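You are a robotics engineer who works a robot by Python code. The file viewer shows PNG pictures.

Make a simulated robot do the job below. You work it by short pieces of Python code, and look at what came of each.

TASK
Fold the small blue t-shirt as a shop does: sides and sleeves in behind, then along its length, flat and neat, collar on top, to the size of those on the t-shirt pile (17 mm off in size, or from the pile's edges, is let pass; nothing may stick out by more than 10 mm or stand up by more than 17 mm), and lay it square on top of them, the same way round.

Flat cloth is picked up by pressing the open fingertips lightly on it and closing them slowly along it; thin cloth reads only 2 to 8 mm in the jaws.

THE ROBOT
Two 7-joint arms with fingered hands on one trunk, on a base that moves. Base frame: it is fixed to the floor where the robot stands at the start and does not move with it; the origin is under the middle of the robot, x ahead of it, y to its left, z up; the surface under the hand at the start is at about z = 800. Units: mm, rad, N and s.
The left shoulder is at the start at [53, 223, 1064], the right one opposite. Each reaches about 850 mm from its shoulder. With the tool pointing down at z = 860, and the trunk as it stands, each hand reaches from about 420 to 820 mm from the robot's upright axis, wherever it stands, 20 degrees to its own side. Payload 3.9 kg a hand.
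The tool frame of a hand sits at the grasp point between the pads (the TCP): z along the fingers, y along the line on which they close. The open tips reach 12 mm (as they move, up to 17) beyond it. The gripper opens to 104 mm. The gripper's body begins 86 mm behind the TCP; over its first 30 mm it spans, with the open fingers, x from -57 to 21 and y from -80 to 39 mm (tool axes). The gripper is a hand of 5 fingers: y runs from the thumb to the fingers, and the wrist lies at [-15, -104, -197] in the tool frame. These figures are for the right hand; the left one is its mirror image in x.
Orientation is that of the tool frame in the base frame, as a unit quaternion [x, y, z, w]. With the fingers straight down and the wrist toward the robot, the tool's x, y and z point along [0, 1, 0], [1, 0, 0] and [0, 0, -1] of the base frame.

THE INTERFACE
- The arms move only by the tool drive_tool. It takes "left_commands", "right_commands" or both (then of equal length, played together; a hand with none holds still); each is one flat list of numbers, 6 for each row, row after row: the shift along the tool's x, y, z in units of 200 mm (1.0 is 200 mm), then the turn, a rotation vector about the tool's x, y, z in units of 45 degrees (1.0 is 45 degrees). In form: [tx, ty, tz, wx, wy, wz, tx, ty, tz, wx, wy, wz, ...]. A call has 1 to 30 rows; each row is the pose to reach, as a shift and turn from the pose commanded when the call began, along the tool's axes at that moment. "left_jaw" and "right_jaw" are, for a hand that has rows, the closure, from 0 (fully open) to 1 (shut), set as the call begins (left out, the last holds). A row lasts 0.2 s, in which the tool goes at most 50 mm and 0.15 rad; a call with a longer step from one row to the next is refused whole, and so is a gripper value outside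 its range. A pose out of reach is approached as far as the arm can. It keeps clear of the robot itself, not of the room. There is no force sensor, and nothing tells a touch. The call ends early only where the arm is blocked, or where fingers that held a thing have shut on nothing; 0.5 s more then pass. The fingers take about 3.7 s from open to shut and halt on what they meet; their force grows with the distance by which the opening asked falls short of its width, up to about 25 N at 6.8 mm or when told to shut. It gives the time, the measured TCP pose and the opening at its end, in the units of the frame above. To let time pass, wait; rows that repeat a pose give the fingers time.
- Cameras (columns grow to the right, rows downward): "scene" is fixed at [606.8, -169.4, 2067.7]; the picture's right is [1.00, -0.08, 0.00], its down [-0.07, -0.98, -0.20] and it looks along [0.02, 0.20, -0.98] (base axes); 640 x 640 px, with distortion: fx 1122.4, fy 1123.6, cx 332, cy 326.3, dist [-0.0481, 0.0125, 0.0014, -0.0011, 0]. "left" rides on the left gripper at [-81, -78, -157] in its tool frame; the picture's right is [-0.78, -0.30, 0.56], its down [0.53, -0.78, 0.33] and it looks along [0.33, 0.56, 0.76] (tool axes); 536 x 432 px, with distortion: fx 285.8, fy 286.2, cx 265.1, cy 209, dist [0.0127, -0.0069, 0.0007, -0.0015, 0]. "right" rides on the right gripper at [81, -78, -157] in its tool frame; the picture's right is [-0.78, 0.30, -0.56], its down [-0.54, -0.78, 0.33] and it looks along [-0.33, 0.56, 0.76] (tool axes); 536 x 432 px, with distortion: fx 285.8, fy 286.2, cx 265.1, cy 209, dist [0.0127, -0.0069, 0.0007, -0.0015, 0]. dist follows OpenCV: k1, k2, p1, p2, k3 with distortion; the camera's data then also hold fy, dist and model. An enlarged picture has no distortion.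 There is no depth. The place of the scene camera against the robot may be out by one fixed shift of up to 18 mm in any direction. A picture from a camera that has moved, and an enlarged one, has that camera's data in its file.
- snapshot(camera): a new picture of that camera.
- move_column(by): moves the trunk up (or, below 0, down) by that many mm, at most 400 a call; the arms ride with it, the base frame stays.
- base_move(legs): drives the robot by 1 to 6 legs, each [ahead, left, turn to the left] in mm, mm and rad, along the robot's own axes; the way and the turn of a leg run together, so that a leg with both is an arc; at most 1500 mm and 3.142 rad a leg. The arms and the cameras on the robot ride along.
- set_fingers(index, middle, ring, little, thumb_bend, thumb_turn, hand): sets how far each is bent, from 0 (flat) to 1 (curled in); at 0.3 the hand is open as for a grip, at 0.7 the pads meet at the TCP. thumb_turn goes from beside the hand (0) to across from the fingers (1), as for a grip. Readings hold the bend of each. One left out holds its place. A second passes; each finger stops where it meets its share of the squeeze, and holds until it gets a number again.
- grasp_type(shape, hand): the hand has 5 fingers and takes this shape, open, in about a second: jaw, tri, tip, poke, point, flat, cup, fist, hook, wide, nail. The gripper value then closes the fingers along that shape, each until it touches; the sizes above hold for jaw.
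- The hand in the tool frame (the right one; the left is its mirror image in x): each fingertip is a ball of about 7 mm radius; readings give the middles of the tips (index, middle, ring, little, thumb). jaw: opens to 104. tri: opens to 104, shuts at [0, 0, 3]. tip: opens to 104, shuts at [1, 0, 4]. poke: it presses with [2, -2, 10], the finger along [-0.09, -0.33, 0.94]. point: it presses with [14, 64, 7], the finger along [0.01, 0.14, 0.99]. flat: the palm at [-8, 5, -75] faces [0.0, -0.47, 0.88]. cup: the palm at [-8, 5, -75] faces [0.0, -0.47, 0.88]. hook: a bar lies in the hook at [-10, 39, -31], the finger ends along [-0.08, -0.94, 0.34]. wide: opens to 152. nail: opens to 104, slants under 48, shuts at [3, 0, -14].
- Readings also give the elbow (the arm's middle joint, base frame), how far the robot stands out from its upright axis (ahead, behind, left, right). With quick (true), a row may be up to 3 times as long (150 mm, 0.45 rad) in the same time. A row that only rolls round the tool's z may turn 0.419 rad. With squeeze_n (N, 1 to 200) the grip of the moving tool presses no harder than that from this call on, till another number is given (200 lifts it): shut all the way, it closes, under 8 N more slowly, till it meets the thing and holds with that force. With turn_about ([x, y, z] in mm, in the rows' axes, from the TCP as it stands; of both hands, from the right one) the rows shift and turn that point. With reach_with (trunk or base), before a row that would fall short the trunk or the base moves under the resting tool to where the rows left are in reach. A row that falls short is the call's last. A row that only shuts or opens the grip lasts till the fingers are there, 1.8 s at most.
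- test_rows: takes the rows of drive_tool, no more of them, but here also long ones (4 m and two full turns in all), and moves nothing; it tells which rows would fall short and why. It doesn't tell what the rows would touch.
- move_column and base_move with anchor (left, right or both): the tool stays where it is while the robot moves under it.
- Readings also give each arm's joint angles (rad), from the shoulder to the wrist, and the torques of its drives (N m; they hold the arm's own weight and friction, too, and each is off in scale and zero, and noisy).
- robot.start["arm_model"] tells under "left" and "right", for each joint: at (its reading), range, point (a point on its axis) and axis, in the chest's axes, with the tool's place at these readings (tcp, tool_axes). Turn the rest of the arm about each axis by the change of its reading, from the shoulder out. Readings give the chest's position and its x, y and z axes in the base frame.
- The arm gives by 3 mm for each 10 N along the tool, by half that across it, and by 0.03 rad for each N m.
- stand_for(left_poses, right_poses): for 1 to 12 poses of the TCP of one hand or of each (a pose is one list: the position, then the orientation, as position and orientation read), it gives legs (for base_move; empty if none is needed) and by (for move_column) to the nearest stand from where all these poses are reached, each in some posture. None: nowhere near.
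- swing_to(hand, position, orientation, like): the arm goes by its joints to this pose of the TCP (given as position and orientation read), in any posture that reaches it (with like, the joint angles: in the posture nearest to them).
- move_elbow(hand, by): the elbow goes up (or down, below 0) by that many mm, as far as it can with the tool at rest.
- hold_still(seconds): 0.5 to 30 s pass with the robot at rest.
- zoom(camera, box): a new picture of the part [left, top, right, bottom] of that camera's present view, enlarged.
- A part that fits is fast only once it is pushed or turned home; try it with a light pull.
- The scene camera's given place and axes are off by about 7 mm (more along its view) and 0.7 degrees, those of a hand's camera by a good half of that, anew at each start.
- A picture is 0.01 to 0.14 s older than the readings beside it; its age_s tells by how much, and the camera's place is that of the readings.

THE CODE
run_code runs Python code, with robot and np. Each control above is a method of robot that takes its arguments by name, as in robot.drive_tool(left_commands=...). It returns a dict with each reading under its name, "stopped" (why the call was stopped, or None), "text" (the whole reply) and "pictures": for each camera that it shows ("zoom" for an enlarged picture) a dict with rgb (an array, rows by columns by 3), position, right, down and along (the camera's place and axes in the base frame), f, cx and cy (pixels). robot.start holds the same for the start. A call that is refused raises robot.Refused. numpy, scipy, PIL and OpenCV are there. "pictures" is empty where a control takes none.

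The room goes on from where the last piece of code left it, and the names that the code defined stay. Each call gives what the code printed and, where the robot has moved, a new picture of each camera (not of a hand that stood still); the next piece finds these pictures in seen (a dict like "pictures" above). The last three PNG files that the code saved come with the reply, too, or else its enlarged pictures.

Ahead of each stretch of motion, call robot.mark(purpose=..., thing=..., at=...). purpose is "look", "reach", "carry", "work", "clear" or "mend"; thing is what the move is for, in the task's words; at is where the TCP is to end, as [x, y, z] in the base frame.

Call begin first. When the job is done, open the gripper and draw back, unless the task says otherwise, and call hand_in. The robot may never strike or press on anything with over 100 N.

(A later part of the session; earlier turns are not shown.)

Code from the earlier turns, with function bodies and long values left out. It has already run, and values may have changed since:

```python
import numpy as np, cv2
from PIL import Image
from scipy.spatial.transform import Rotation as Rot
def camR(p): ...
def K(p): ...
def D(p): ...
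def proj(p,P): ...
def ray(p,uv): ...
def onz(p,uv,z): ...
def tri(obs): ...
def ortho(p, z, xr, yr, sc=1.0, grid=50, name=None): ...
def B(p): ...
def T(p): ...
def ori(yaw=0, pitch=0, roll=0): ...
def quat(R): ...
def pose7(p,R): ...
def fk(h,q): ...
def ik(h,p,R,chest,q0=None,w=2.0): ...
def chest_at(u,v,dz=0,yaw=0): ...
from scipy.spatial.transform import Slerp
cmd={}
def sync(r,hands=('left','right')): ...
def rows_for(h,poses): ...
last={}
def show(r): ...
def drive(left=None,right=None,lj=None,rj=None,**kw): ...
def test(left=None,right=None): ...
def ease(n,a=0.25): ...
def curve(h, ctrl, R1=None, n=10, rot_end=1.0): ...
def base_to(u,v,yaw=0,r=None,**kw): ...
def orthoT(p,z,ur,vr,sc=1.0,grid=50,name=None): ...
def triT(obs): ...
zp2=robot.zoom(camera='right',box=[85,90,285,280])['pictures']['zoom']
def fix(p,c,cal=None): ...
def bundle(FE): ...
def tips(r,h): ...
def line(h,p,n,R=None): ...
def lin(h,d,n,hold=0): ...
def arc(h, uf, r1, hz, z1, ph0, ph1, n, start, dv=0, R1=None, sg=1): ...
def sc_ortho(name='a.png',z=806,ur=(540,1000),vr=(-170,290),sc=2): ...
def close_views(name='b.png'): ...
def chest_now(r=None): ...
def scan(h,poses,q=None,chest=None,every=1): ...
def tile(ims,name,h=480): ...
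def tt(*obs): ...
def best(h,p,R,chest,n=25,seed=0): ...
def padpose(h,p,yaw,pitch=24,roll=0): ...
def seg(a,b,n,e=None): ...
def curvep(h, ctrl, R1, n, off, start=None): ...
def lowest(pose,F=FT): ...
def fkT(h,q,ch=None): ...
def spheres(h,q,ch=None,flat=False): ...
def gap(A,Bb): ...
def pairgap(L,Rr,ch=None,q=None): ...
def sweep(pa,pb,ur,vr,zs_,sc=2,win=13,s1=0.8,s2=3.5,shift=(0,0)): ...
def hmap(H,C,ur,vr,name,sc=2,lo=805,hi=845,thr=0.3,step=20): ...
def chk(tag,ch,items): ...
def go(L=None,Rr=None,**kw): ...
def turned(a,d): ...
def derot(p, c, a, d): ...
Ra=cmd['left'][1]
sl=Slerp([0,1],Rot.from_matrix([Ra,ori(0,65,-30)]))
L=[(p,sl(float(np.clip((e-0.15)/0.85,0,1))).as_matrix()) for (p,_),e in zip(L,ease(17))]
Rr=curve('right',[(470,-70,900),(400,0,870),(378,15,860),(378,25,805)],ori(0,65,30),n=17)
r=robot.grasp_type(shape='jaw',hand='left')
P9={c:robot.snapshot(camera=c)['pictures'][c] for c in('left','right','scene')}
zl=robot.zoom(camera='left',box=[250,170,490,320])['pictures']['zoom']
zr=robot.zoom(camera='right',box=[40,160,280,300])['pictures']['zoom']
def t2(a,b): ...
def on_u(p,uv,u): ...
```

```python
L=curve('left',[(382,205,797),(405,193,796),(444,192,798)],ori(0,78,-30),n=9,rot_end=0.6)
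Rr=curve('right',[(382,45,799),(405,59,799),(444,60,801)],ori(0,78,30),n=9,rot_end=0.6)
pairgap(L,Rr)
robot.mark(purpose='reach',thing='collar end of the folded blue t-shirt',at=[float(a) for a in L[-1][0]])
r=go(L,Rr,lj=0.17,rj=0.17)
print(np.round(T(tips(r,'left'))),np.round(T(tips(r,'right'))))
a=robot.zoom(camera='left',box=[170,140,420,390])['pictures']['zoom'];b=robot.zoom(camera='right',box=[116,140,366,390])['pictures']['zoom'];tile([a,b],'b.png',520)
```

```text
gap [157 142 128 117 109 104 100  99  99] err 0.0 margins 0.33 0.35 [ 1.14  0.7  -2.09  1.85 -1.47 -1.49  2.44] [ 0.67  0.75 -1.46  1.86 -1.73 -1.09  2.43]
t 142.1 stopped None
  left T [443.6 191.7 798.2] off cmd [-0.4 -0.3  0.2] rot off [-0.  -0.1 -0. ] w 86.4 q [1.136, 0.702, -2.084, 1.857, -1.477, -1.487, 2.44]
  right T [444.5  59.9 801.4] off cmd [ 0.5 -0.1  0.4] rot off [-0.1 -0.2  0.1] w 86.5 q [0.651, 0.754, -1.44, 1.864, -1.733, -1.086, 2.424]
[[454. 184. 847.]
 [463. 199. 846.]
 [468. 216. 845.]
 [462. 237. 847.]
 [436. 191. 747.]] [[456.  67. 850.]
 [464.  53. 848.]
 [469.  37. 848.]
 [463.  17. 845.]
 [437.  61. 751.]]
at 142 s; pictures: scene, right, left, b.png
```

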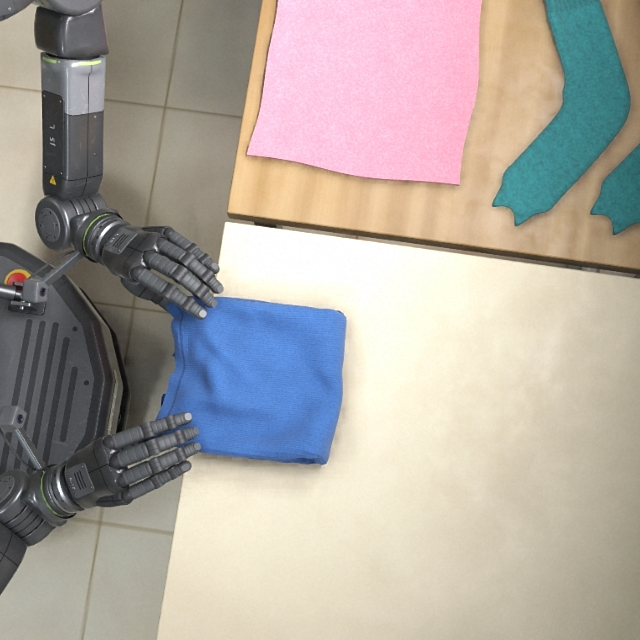

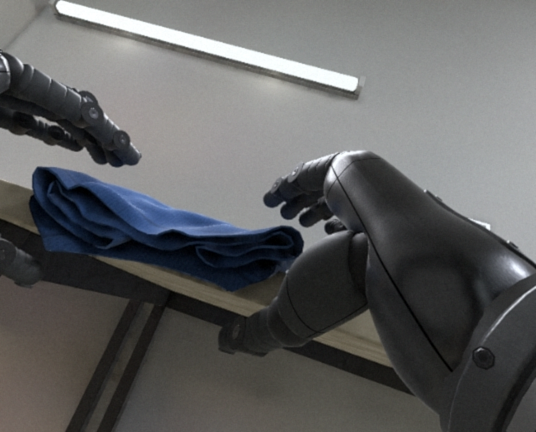

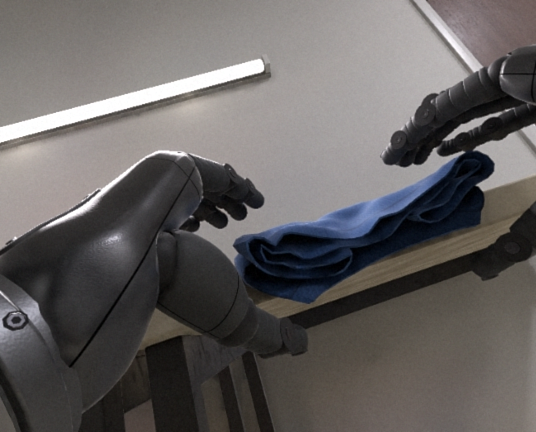

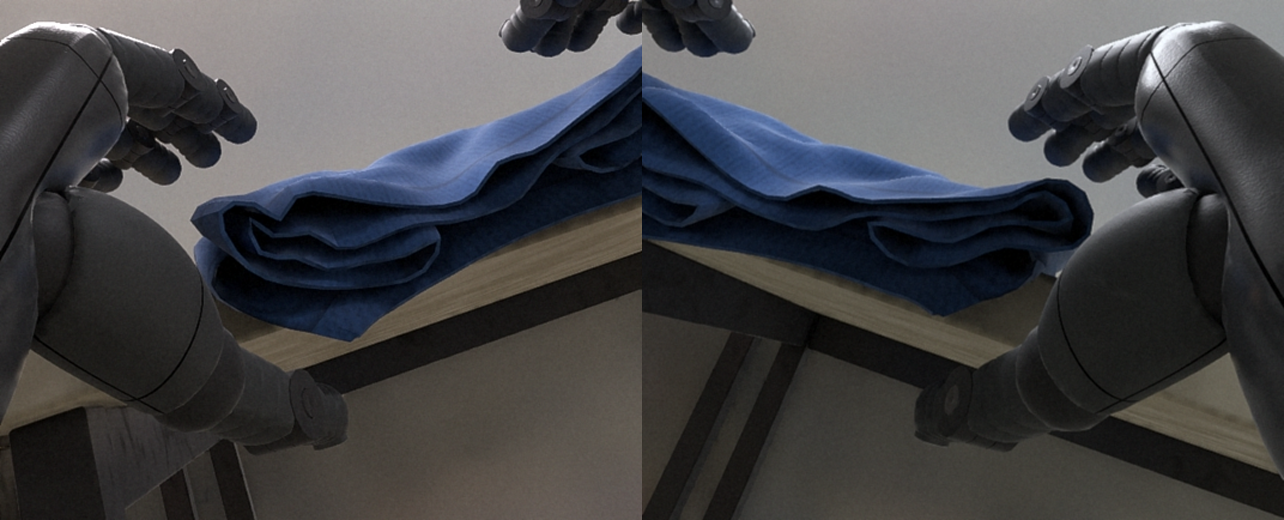

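```python
robot.mark(purpose='reach',thing='collar end of the folded blue t-shirt',at=[float(a) for a in B((441,192,816))])
r=go(lin('left',(-3,0,18),12,6),lin('right',(-3,0,15),12,6),lj=1,rj=1,squeeze_n=12)
print(r['left_fingertips'],r['right_fingertips'])
a=robot.zoom(camera='left',box=[190,170,390,340])['pictures']['zoom'];b=robot.zoom(camera='right',box=[146,170,346,340])['pictures']['zoom'];tile([a,b],'b.png',520)
```

```text
t 146.0 stopped None
  left T [440.6 191.7 816. ] off cmd [-0.4 -0.3 -0. ] rot off [ 0.   0.  -0.1] w 0.0 q [1.157, 0.731, -2.072, 1.923, -1.466, -1.466, 2.405]
  right T [440.9  60.  815.6] off cmd [-0.1  0.  -0.4] rot off [-0.  -0.   0.1] w 0.0 q [0.651, 0.773, -1.426, 1.918, -1.709, -1.068, 2.386]
[[-8.0, 2.7, 4.0], [12.1, 5.3, 5.3], [28.3, -0.2, 0.6], [43.7, 0.7, -12.0], [-1.2, -14.4, 3.9]] [[3.1, 6.4, 4.8], [-11.0, 4.7, 5.5], [-27.1, 1.3, -0.4], [-41.1, 2.5, -12.3], [-0.8, -11.7, 4.8]]
at 146 s; pictures: scene, right, left, b.png
```

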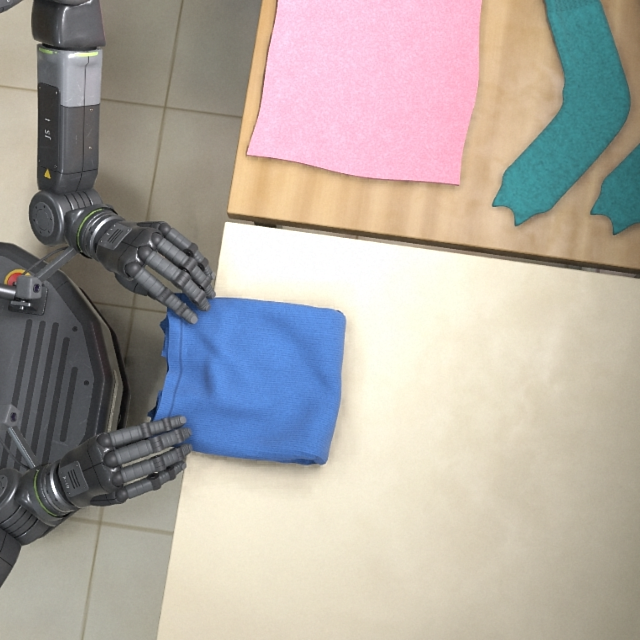

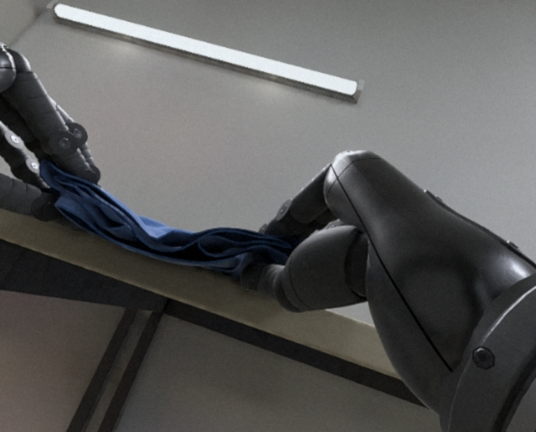

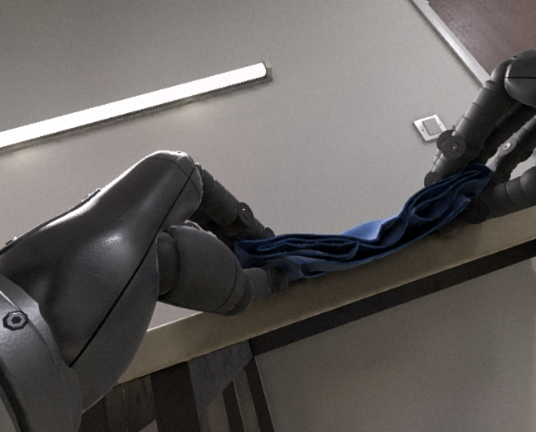

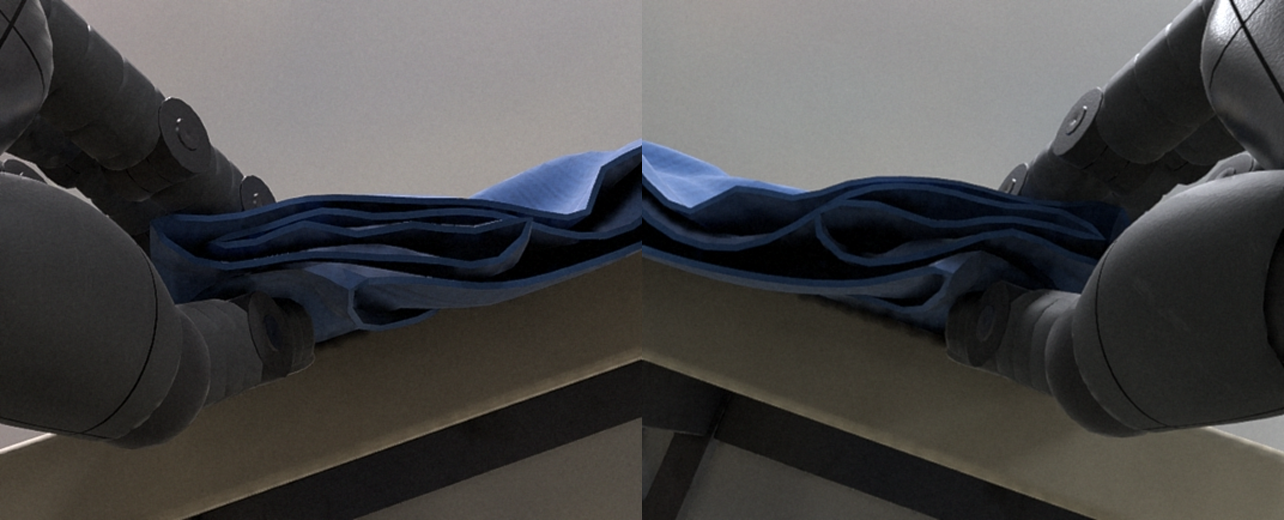

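```python
HW=66.0
def pair(c,yaw,pitch,hw=None,roll=30):
    hw=hw or HW;d=np.array([-np.sin(np.radians(yaw)),np.cos(np.radians(yaw)),0])*hw;c=np.array(c,float)
    return (B(c+d),ori(yaw,pitch,-roll)),(B(c-d),ori(yaw,pitch,roll))
def bez(C,es):
    from math import comb
    C=np.array(C,float);t=np.linspace(0,1,300);m=len(C)-1
    Pp=sum(comb(m,i)*(t**i*(1-t)**(m-i))[:,None]*C[i] for i in range(m+1))
    Ls=np.r_[0,np.cumsum(np.linalg.norm(np.diff(Pp,axis=0),axis=1))]+1e-9*np.arange(300)
    return np.array([[np.interp(e*Ls[-1],Ls,Pp[:,k]) for k in range(3)] for e in es])
es=np.r_[np.cumsum(np.r_[0.4,0.7,np.ones(16)*1.0]),];es=es/es[-1]
C1=bez([(441,126,816),(445,126,880),(480,126,950),(500,126,1025)],es)
PP=[pair(c,0,np.interp(c[2],[816,860,910,960,1000],[78,52,27,8,0])) for c in C1]
L=[p[0] for p in PP];Rr=[p[1] for p in PP]
pairgap(L,Rr)
robot.mark(purpose='carry',thing='folded blue t-shirt',at=[float(a) for a in L[-1][0]])
r=go(L,Rr)
```

```text
gap [99 99 99 99 99 99 99 99 99 99 99 99 99 99 99 99 99 99] err 0.0 margins 0.13 0.13 [ 2.24  0.79 -1.83  1.95  1.47 -0.88  1.46] [ 1.7   0.74 -1.15  1.95  1.25 -1.3   1.38]
t 150.2 stopped None
  left T [ 500.   192.  1025.2] off cmd [0.  0.  0.2] rot off [ 0.  -0.2  0.2] w 0.0 q [2.267, 0.799, -1.845, 1.96, 1.482, -0.871, 1.463]
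  right T [ 500.    60.3 1024.7] off cmd [ 0.   0.3 -0.3] rot off [-0.1 -0.  -0.2] w 0.0 q [1.669, 0.728, -1.094, 1.958, 1.232, -1.333, 1.381]
at 150 s; pictures: scene, right, left
```

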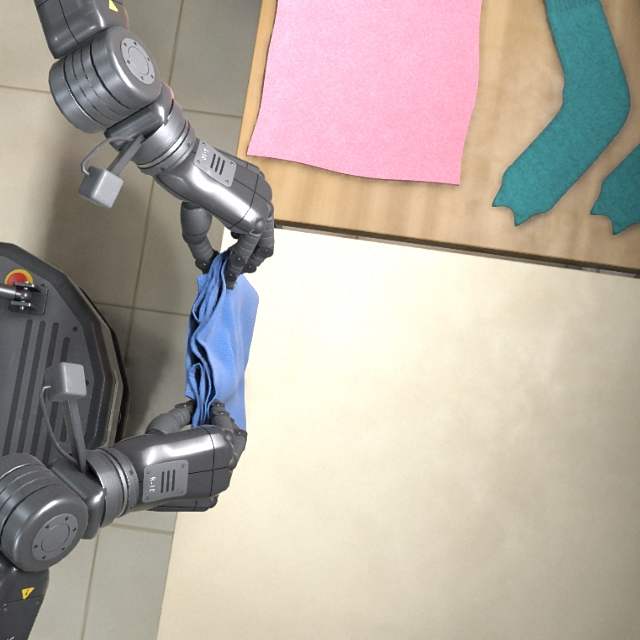

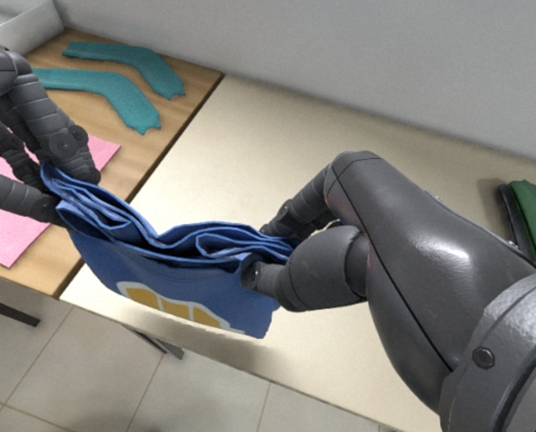

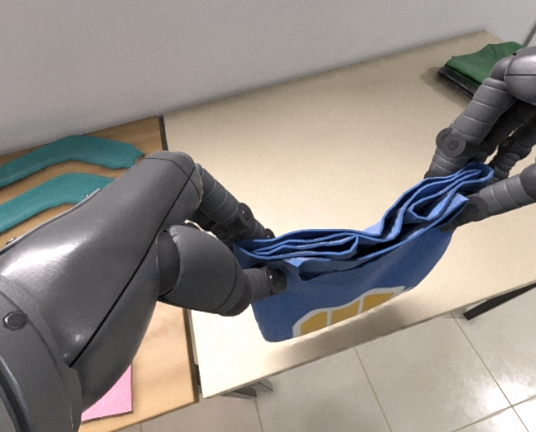

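```python
P10=dict(seen)
for u_ in (480,490,500):
    print(u_,np.round(on_u(fix(P10['right'],'right'),[(266,338),(200,322),(120,294)],u_)).tolist(),np.round(on_u(fix(P10['left'],'left'),[(268,341),(340,324),(412,290)],u_)).tolist())
print('print corner',tt(('left',P10['left'],(292,323)),('right',P10['right'],(118,281)))[0])
print('leg',np.round(T(onz(fix(P10['left'],'left'),[(466,312),(470,320)],10))))
es=ease(9)
C1=bez([(500,126,1025),(497,100,1058),(490,-20,1062)],es)
PP=[pair(c,4.5*e,0,66+1.5*e) for c,e in zip(C1,es)]
L=[p[0] for p in PP];Rr=[p[1] for p in PP]
pairgap(L,Rr);test(L,Rr)
```

```text
480 [[480.0, 36.0, 891.0], [480.0, 111.0, 850.0], [480.0, 214.0, 846.0]] [[480.0, 211.0, 887.0], [480.0, 125.0, 836.0], [480.0, 46.0, 881.0]]
490 [[490.0, 33.0, 839.0], [490.0, 121.0, 792.0], [490.0, 241.0, 787.0]] [[490.0, 212.0, 834.0], [490.0, 112.0, 774.0], [490.0, 20.0, 826.0]]
500 [[500.0, 31.0, 787.0], [500.0, 131.0, 733.0], [500.0, 268.0, 727.0]] [[500.0, 214.0, 780.0], [500.0, 98.0, 711.0], [500.0, -7.0, 771.0]]
print corner [477.7 184.6 929.1]
leg [[ 501. -518.   10.]
 [ 472. -513.   10.]]
gap [ 99  99 100 100 100 101 101 102 102] err 0.0 margins 0.56 0.57 [ 2.34  0.36 -1.79  1.8   1.44 -0.99  1.86] [ 1.64  1.05 -0.93  1.84  1.59 -1.33  0.89]
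every row is in reach
left fingertips at the last pose, as now bent (base frame): [[485.0, -57.0, 1063.0], [490.0, -42.0, 1052.0], [487.0, -26.0, 1048.0], [491.0, -6.0, 1051.0], [470.0, -50.0, 1059.0]]
right fingertips at the last pose, as now bent (base frame): [[474.0, -179.0, 1059.0], [472.0, -191.0, 1052.0], [465.0, -207.0, 1048.0], [465.0, -226.0, 1052.0], [457.0, -179.0, 1058.0]]
at 152 s; pictures: scene
```

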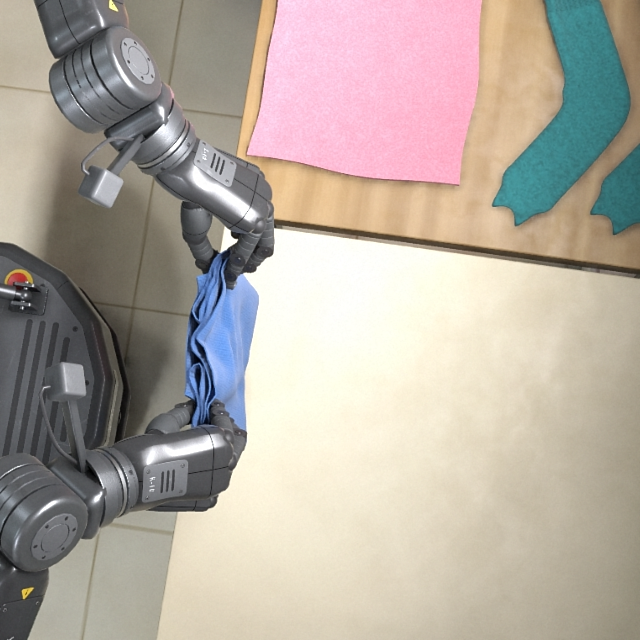

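```python
robot.mark(purpose='carry',thing='folded blue t-shirt to the t-shirt pile',at=[float(a) for a in B((745,-423,1062))])
r=go(L,Rr)
r=base_to(228,-285)
```

```text
t 154.9 stopped None
  left T [ 484.8   46.1 1061.8] off cmd [ 0.1 -1.1 -0.2] rot off [0.1 0.2 0.1] w 0.0 q [2.328, 0.361, -1.777, 1.805, 1.435, -1.0, 1.854]
  right T [ 495.2  -88.4 1061.7] off cmd [-0.1 -1.1 -0.3] rot off [-0.  -0.1  0.1] w 0.0 q [1.639, 1.052, -0.937, 1.845, 1.581, -1.326, 0.897]
t 158.6 stopped None
  left T [ 737.5 -349.9 1062.2] off cmd [0. 0. 0.] rot off [0. 0. 0.] w 0.0 q [2.328, 0.365, -1.775, 1.81, 1.431, -0.998, 1.857]
  right T [ 748.2 -483.9 1061.7] off cmd [0. 0. 0.] rot off [0. 0. 0.] w 0.0 q [1.639, 1.052, -0.937, 1.847, 1.58, -1.326, 0.901]
base T [ 232.2 -273.7    0. ] 0.2273229949489468 [560.0, 420.0, 380.0, 580.0]
at 159 s; pictures: scene, right, left
```

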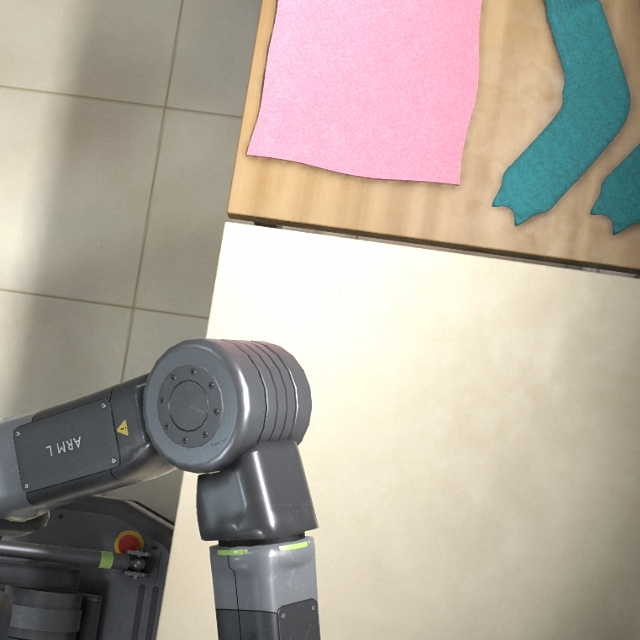

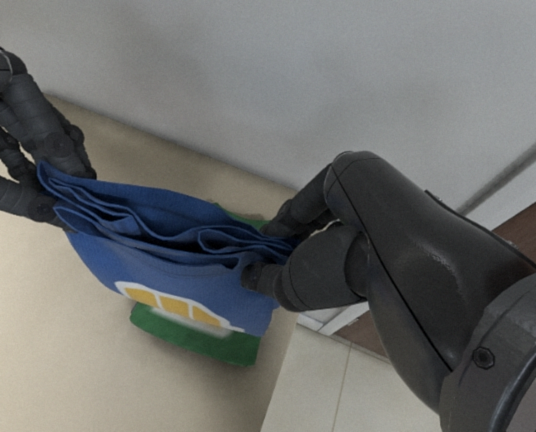

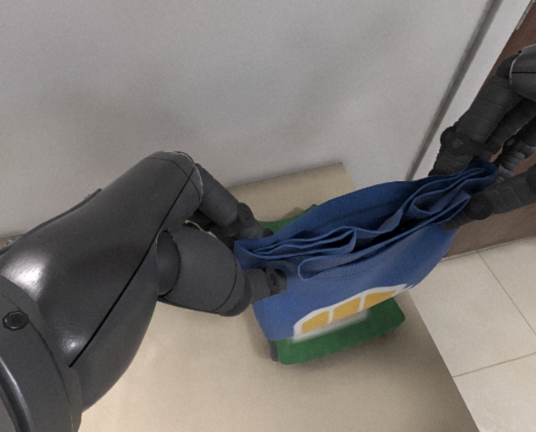

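```python
print({h:np.round(T(cmd[h][0]),1) for h in cmd})
P11={c:robot.snapshot(camera=c)['pictures'][c] for c in('left','right')}
zl=robot.zoom(camera='left',box=[245,250,435,385])['pictures']['zoom']
zr=robot.zoom(camera='right',box=[100,255,290,390])['pictures']['zoom']
for nm,z_ in(('a.png',zl),('b.png',zr)): Image.fromarray(cv2.resize(z_['rgb'],None,fx=1.6,fy=1.6,interpolation=cv2.INTER_CUBIC)).save(nm)
a=orthoT(fix(zl,'left'),830,(660,800),(-540,-300),3,grid=20);b=orthoT(fix(zr,'right'),830,(660,800),(-540,-300),3,grid=20);c=orthoT(fix(zp2,'right'),830,(660,800),(-540,-300),3,grid=20)
Image.fromarray(np.hstack([a,b,c])).save('c.png')
print(np.round(T(zl['position'])),np.round(T(zr['position'])))
```

```text
{'left': array([ 737.5, -349.9, 1062.2]), 'right': array([ 748.2, -483.9, 1061.7])}
[ 660. -349. 1238.] [ 671. -499. 1238.]
at 163 s; pictures: a.png, b.png, c.png
```

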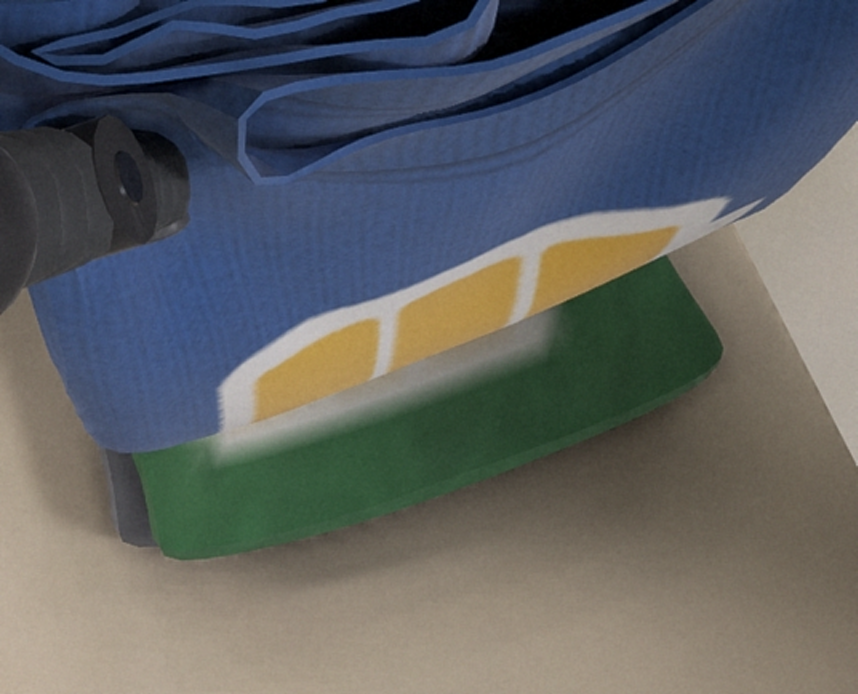

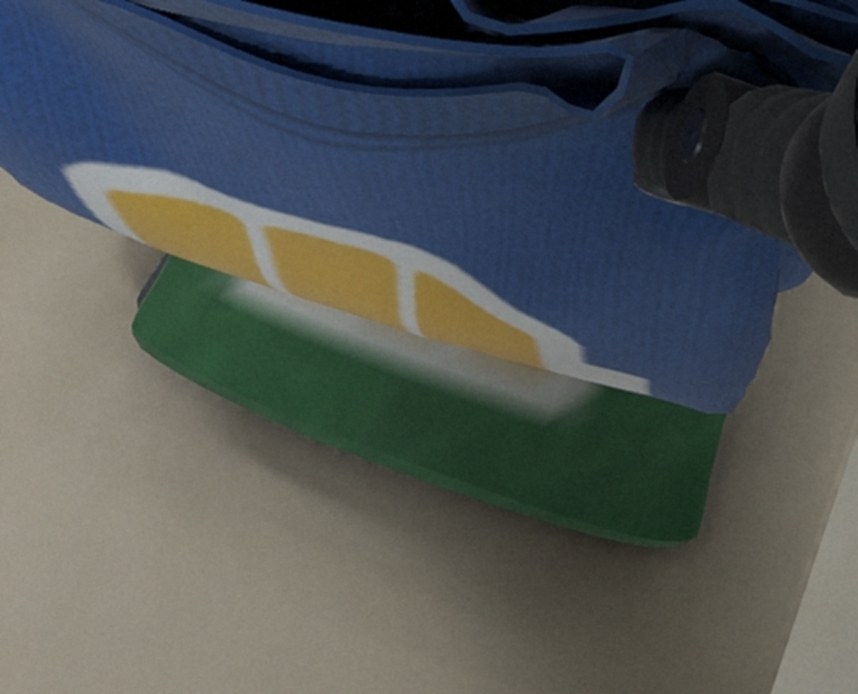

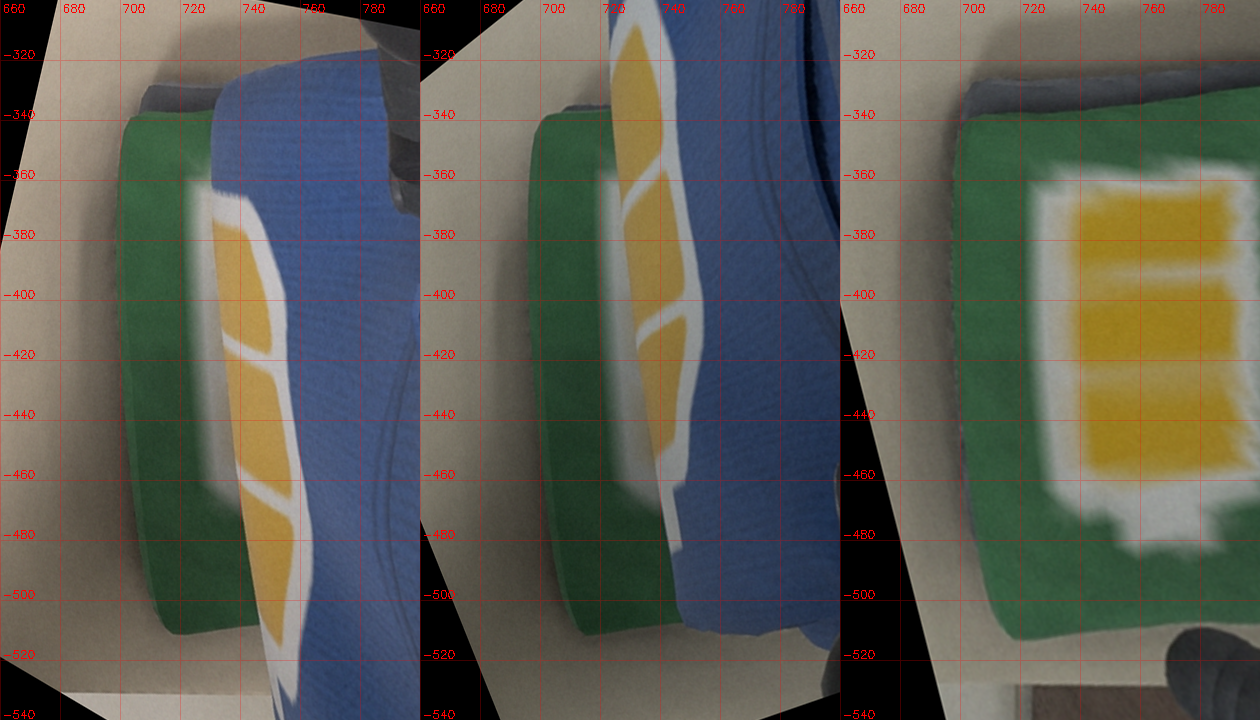

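```python
YP=4.3
def onaxis(u,z): return (u,-423+(u-700)*np.tan(np.radians(YP)),z)
from scipy.interpolate import PchipInterpolator
way=np.array([(743,1062,0),(715,1052,0),(700,1034,0),(700,1020,0),(712,1010,-1),(733,999,-4),(763,977,-9),(798,945,-16),(833,910,-25),(866,874,-35)],float)
sW=np.r_[0,np.cumsum(np.linalg.norm(np.diff(way[:,:2],axis=0),axis=1))];fW=PchipInterpolator(sW,way)
def layposes(s0,s1,n):
    PP=[pair(onaxis(w[0],w[1]),YP,w[2],67.2) for w in fW(s0+(s1-s0)*ease(n))]
    return [p[0] for p in PP],[p[1] for p in PP]
L,Rr=layposes(0,sW[-1],28);pairgap(L,Rr);scan('left',L,every=7);scan('right',Rr,every=7)
L,Rr=layposes(0,sW[6],20)
robot.mark(purpose='carry',thing='folded blue t-shirt onto the t-shirt pile',at=[float(a) for a in B(onaxis(866,874))])
r=go(L,Rr)
def pileviews(z=845,name='c.png',ur=(660,960),vr=(-540,-290),sc=2):
    P={c:robot.snapshot(camera=c)['pictures'][c] for c in('left','right')}
    Image.fromarray(np.hstack([orthoT(fix(P[c],c),z,ur,vr,sc,grid=20) for c in P])).save(name);print([np.round(T(P[c]['position'])) for c in P]);return P
P12=pileviews(850)
```

```text
gap [101 101 101 101 101 101 101 101 101 101 101 101 101 101 101 101 101 101
 101 101 101 101 101 101 101 101 101 101] err 0.0 margins 0.44 0.46 [ 1.76  0.04 -1.69  0.72  1.94 -1.18  1.  ] [ 1.59  0.44 -1.17  0.65  1.62 -1.55  0.43]
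   left [ 695. -356. 1030.] err 0.0 margin 0.54 [ 2.33  0.36 -1.8   1.98  1.32 -1.01  2.06] elbow [ 542.   44. 1244.] wrist [ 617. -272. 1156.]
   left [ 759. -351.  976.] err 0.0 margin 0.73 [ 2.15  0.34 -1.84  1.71  1.45 -0.91  1.79] elbow [ 572.   37. 1196.] wrist [ 702. -265. 1111.]
   left [ 823. -346.  915.] err 0.0 margin 0.63 [ 1.92  0.23 -1.77  1.25  1.75 -0.98  1.35] elbow [ 601.    3. 1128.] wrist [ 801. -258. 1059.]
   left [ 861. -344.  874.] err 0.0 margin 0.44 [ 1.76  0.04 -1.69  0.72  1.94 -1.18  1.  ] elbow [ 611.  -60. 1079.] wrist [ 868. -253. 1018.]
   right [ 705. -490. 1030.] err 0.0 margin 0.48 [ 1.55  1.21 -0.93  2.04  1.6  -1.23  0.95] elbow [ 417. -800. 1057.] wrist [ 641. -585. 1156.]
   right [ 769. -485.  976.] err 0.0 margin 0.72 [ 1.52  1.01 -1.03  1.74  1.57 -1.28  0.84] elbow [ 473. -767. 1040.] wrist [ 726. -578. 1111.]
   right [ 833. -480.  915.] err 0.0 margin 0.59 [ 1.54  0.73 -1.12  1.24  1.61 -1.42  0.66] elbow [ 539. -704. 1031.] wrist [ 825. -571. 1059.]
   right [ 871. -478.  874.] err 0.0 margin 0.46 [ 1.59  0.44 -1.17  0.65  1.62 -1.55  0.43] elbow [ 588. -622. 1038.] wrist [ 891. -566. 1018.]
t 168.5 stopped None
  left T [ 758.3 -350.6  977.4] off cmd [0.3 0.6 0.4] rot off [-0.2  0.1  0.2] w 0.0 q [2.162, 0.34, -1.845, 1.728, 1.445, -0.911, 1.805]
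  right T [ 768.5 -485.5  976.9] off cmd [ 0.5 -0.2 -0.1] rot off [ 0.2  0.2 -0.1] w 0.0 q [1.501, 1.005, -0.997, 1.751, 1.564, -1.295, 0.845]
[array([ 708., -347., 1164.]), array([ 720., -499., 1163.])]
at 169 s; pictures: scene, right, left, c.png
```

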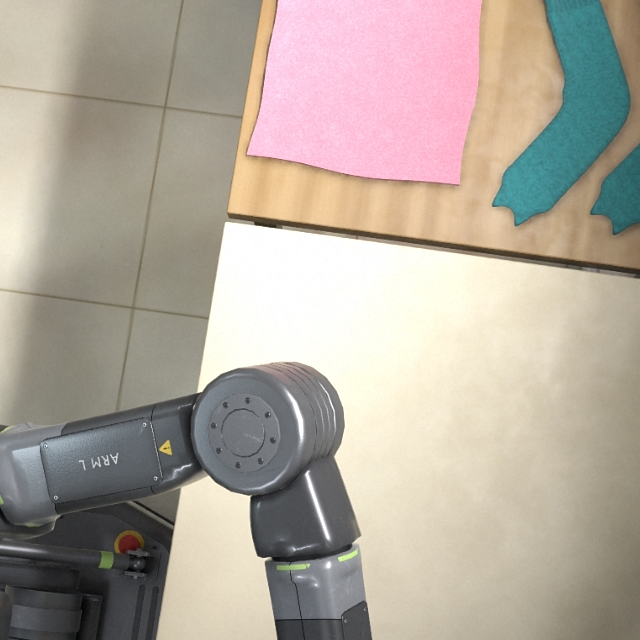

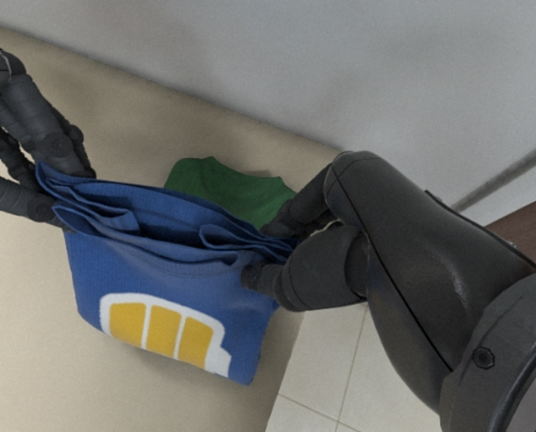

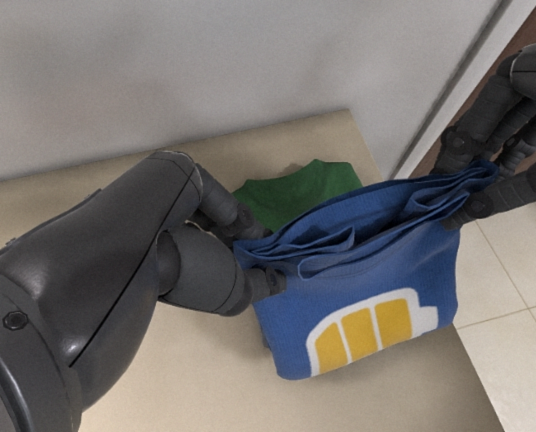

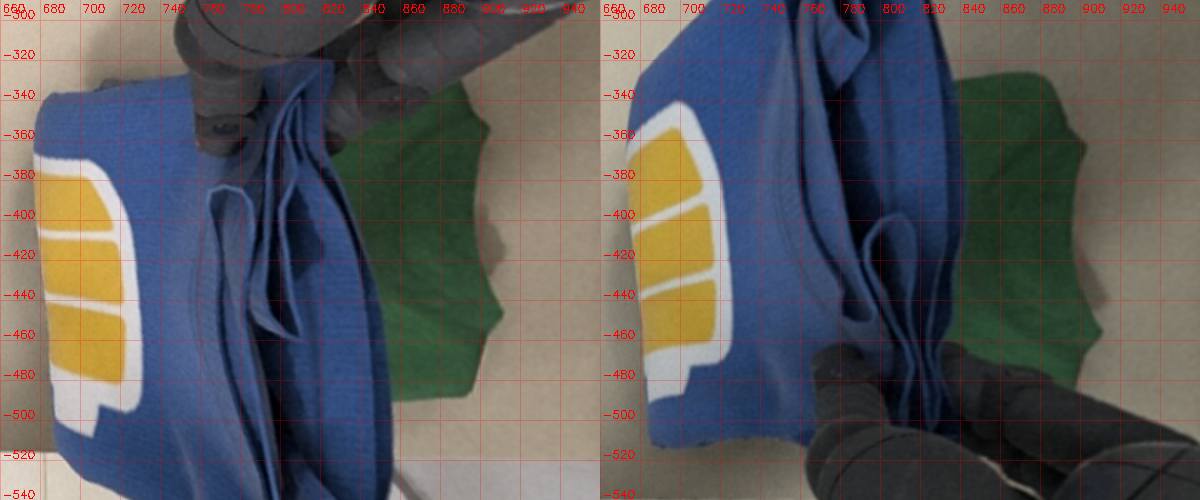

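```python
def laymove(pts,n):
    # pts: (u,z,pitch) from the present one on, along the pile's axis
    w=np.array(pts,float);s_=np.r_[0,np.cumsum(np.linalg.norm(np.diff(w[:,:2],axis=0),axis=1))];f=PchipInterpolator(s_,w)
    PP=[pair(onaxis(a[0],a[1]),YP,a[2],67.2) for a in f(s_[-1]*ease(n))]
    return [p[0] for p in PP],[p[1] for p in PP]
L,Rr=laymove([(763,977,-9),(785,982,-14),(808,980,-20)],8)
r=go(L,Rr)
P13=pileviews(850)
```

```text
t 170.7 stopped None
  left T [ 802.5 -347.1  980.2] off cmd [-0.4  0.7  0.2] rot off [0.2 0.2 0. ] w 0.0 q [2.049, 0.276, -1.749, 1.379, 1.745, -1.028, 1.442]
  right T [ 813.2 -481.9  980.4] off cmd [0.2 0.  0.4] rot off [-0.2  0.2  0. ] w 0.0 q [1.614, 0.796, -1.063, 1.382, 1.62, -1.475, 0.756]
[array([ 789., -340., 1173.]), array([ 800., -492., 1172.])]
at 171 s; pictures: scene, right, left, c.png
```

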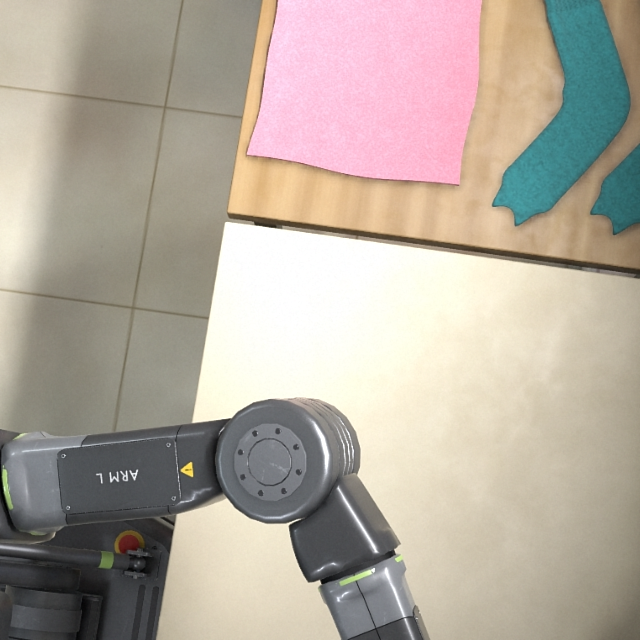

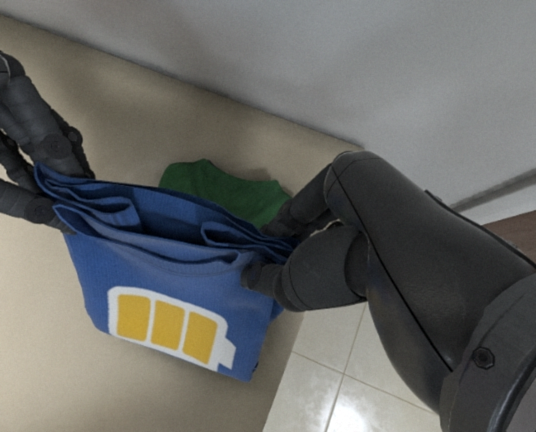

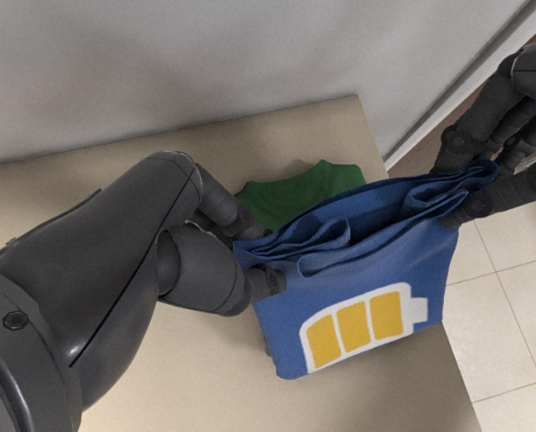

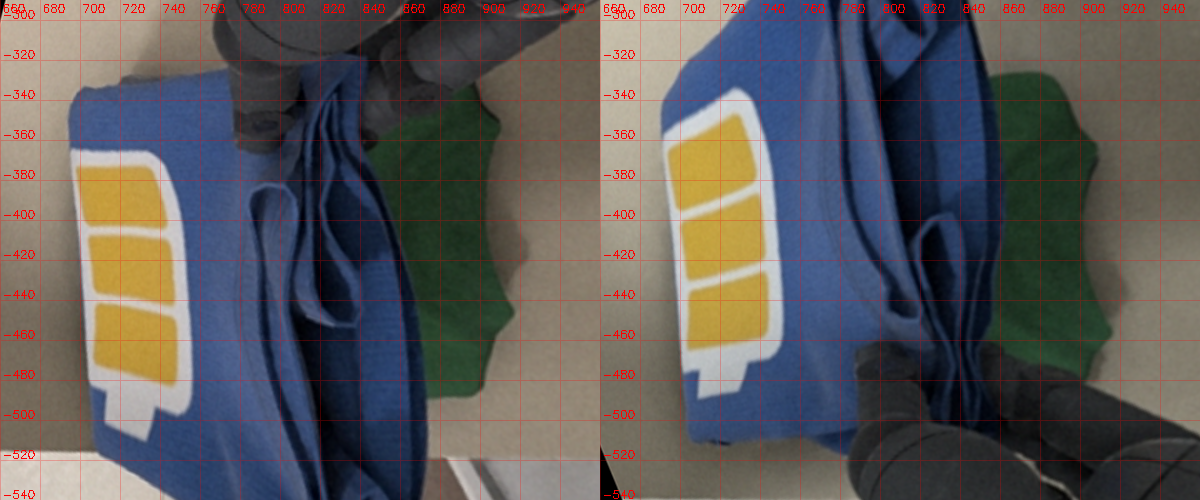

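```python
L,Rr=laymove([(808,980,-20),(834,942,-26),(856,902,-33),(868,872,-40)],14)
pairgap(L,Rr)
a_,b_=np.array(last['r']['left_joint angles']),np.array(last['r']['right_joint angles'])
for h,P_,q0 in(('left',L,a_),('right',Rr,b_)):
    q,e,m,pts=ik(h,P_[-1][0],P_[-1][1],chest_now(),q0);S,rad=spheres(h,q);print(h,'max u',np.round((S[:,0]+rad).max()),'min z',np.round((S[:,2]-rad).min()))
r=go(L,Rr)
print(np.round(T(tips(r,'left'))),np.round(T(tips(r,'right'))))
P14=pileviews(855)
```

```text
gap [101 101 101 101 101 101 101 101 101 101 101 101 101 101] err 0.0 margins 0.35 0.33 [ 1.73 -0.06 -1.66  0.49  1.99 -1.3   0.9 ] [ 1.64  0.3  -1.18  0.36  1.61 -1.63  0.32]
left max u 943.0 min z 826.0
right max u 962.0 min z 826.0
t 174.7 stopped None
  left T [ 863.6 -342.7  872.3] off cmd [0.6 0.7 0.3] rot off [-0.2  0.2  0.1] w 0.0 q [1.738, -0.035, -1.658, 0.534, 1.984, -1.288, 0.915]
  right T [ 874.5 -478.1  872.2] off cmd [ 1.4 -0.7  0.2] rot off [-0.  -0.3  0. ] w 0.0 q [1.641, 0.316, -1.162, 0.394, 1.593, -1.632, 0.335]
[[ 866. -350.  871.]
 [ 860. -335.  861.]
 [ 853. -319.  861.]
 [ 854. -299.  863.]
 [ 849. -345.  878.]] [[ 877. -473.  867.]
 [ 872. -485.  861.]
 [ 868. -503.  861.]
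 [ 873. -520.  863.]
 [ 862. -477.  877.]]
[array([ 916., -331., 1057.]), array([ 928., -482., 1057.])]
at 175 s; pictures: scene, right, left, c.png
```

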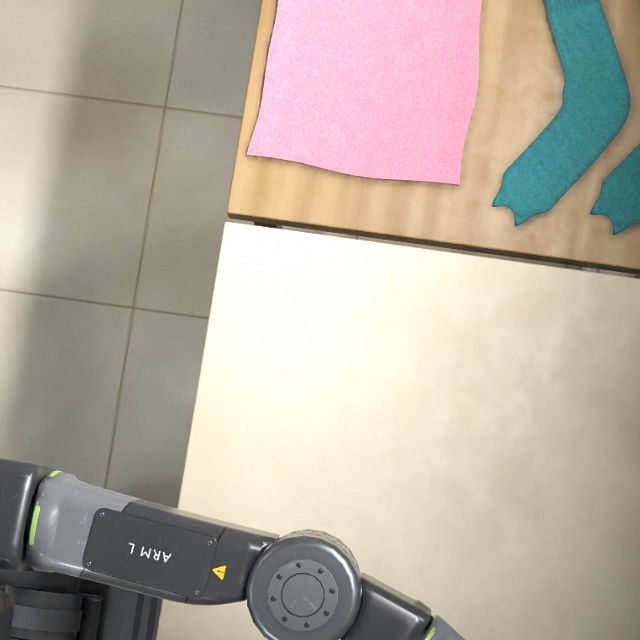

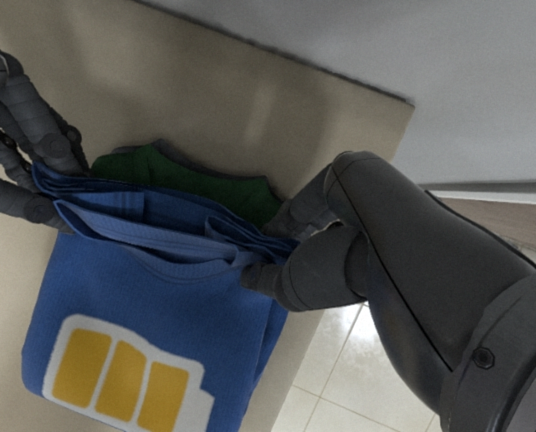

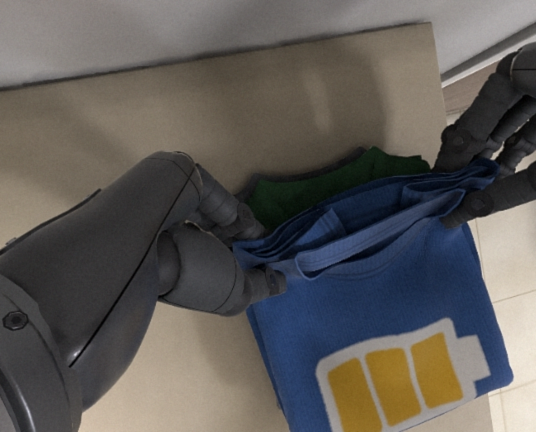

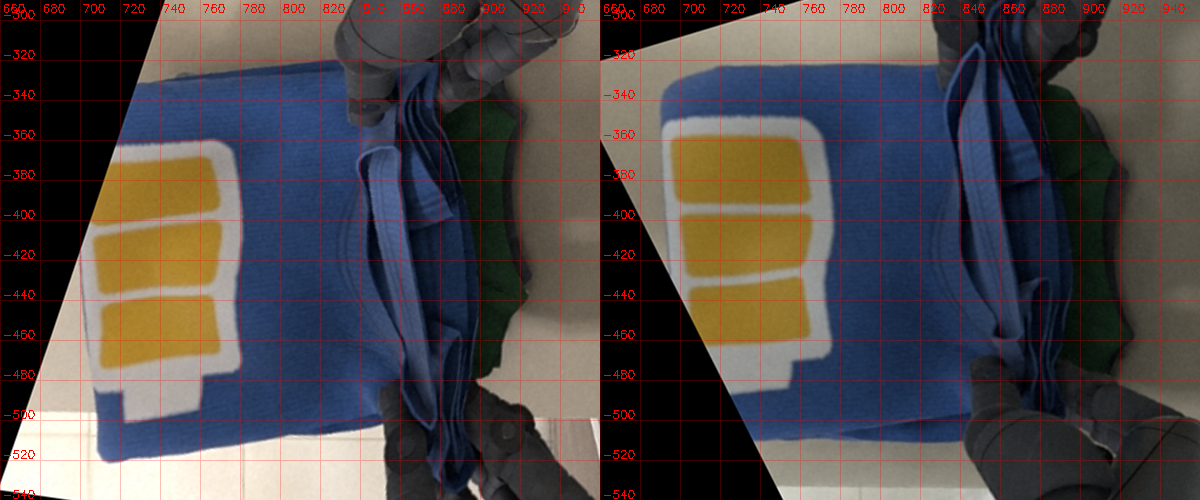

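```python
L,Rr=laymove([(868,872,-40),(879,871,-30)],5)
robot.mark(purpose='clear',thing='folded blue t-shirt on the pile',at=[float(a) for a in B(onaxis(925,930))])
r=go(L,Rr,lj=0.72,rj=0.72)
P15=dict(left=robot.snapshot(camera='left')['pictures']['left'],right=robot.snapshot(camera='right')['pictures']['right'])
Image.fromarray(np.hstack([P15['left']['rgb'],P15['right']['rgb']])).save('a.png')
L,Rr=laymove([(879,871,-30),(900,869,-22),(928,869,-14)],7)
for h,P_ in(('left',L),('right',Rr)):
    q,e,m,pts=ik(h,P_[-1][0],P_[-1][1],chest_now(),np.array(last['r'][h+'_joint angles']));S,rad=spheres(h,q);print(h,e,'max u',np.round((S[:,0]+rad).max()))
r=go(L,Rr)
```

```text
t 176.5 stopped None
  left T [ 874.3 -342.1  871.3] off cmd [0.3 0.4 0.3] rot off [0.3 0.3 0. ] w 30.4 q [1.782, 0.061, -1.742, 0.775, 1.922, -1.089, 1.012]
  right T [ 884.1 -476.5  871.5] off cmd [0.1 0.  0.5] rot off [ 0.1  0.1 -0. ] w 30.2 q [1.566, 0.471, -1.119, 0.733, 1.58, -1.478, 0.436]
left 0.000110983379804366 max u 990.0
right 4.66097961426053e-05 max u 1005.0
t 178.6 stopped None
  left T [ 923.3 -338.3  869.4] off cmd [0.3 0.6 0.4] rot off [-0.   0.1  0.1] w 30.4 q [1.785, 0.08, -1.791, 0.826, 1.738, -0.841, 1.044]
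  right T [ 933.4 -472.5  869.6] off cmd [0.4 0.3 0.6] rot off [-0.  0. -0.] w 30.2 q [1.538, 0.49, -1.119, 0.778, 1.555, -1.203, 0.344]
at 179 s; pictures: scene, right, left, a.png
```

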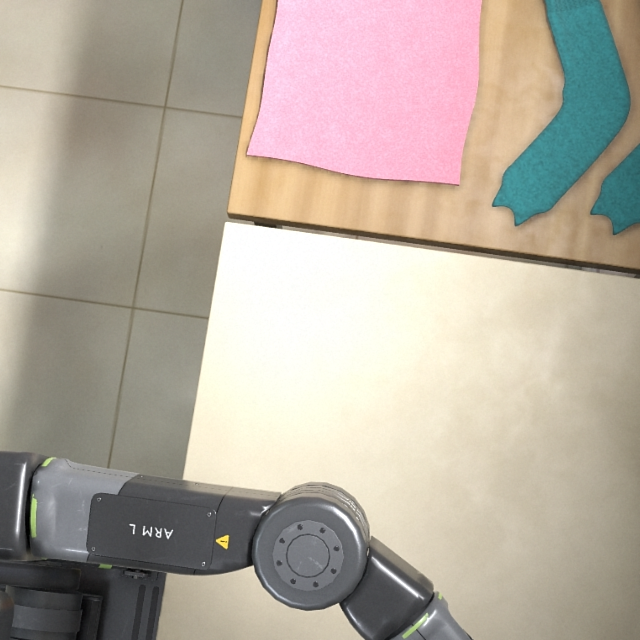

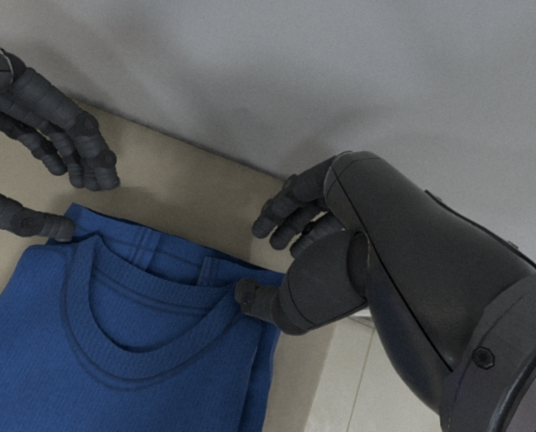

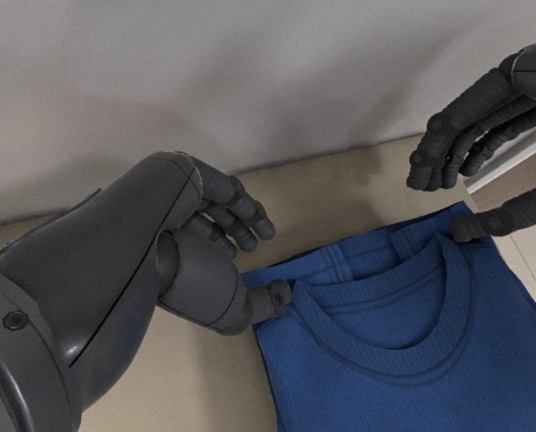

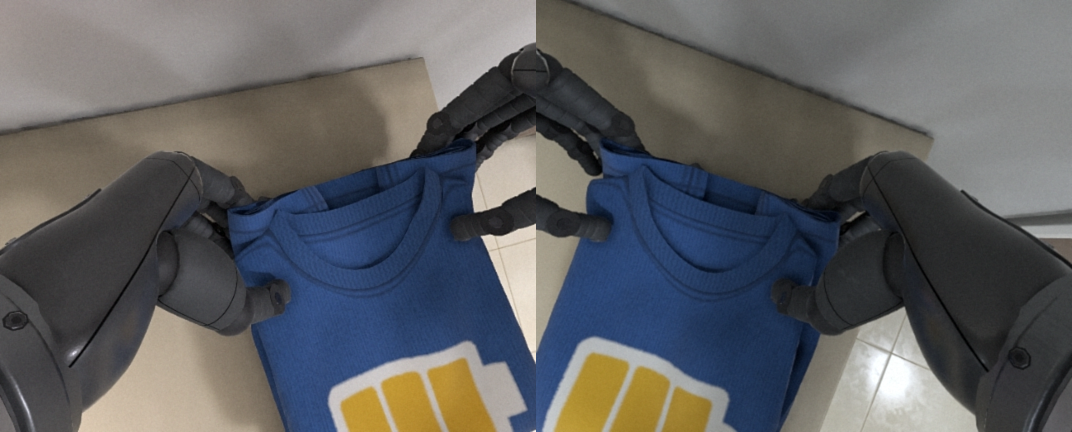

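```python
P16=dict(seen)
L=curve('left',[(925,-336,915),(860,-320,990),(760,-300,1010)],ori(YP,-10,-30),n=11)
Rr=curve('right',[(935,-474,915),(875,-505,990),(780,-540,1010)],ori(YP,-10,30),n=11)
pairgap(L,Rr)
r=go(L,Rr)
P17=pileviews(855,sc=2.2,ur=(670,960),vr=(-540,-290))
```

```text
gap [102 107 116 127 140 153 166 180 193 203 208] err 0.0 margins 0.48 0.62 [ 2.22  0.48 -1.82  1.76  1.58 -0.95  1.65] [ 1.6   1.04 -1.01  1.58  1.67 -1.38  0.68]
t 181.8 stopped None
  left T [ 759.8 -299.3 1010.5] off cmd [-0.2  0.7  0.5] rot off [ 0.2  0.  -0.2] w 30.4 q [2.224, 0.48, -1.833, 1.754, 1.588, -0.942, 1.646]
  right T [ 780.  -540.  1010.7] off cmd [0.  0.  0.7] rot off [-0.3  0.   0.1] w 30.2 q [1.593, 1.038, -1.0, 1.588, 1.665, -1.382, 0.689]
[array([ 714., -295., 1198.]), array([ 734., -552., 1198.])]
at 182 s; pictures: scene, right, left, c.png
```

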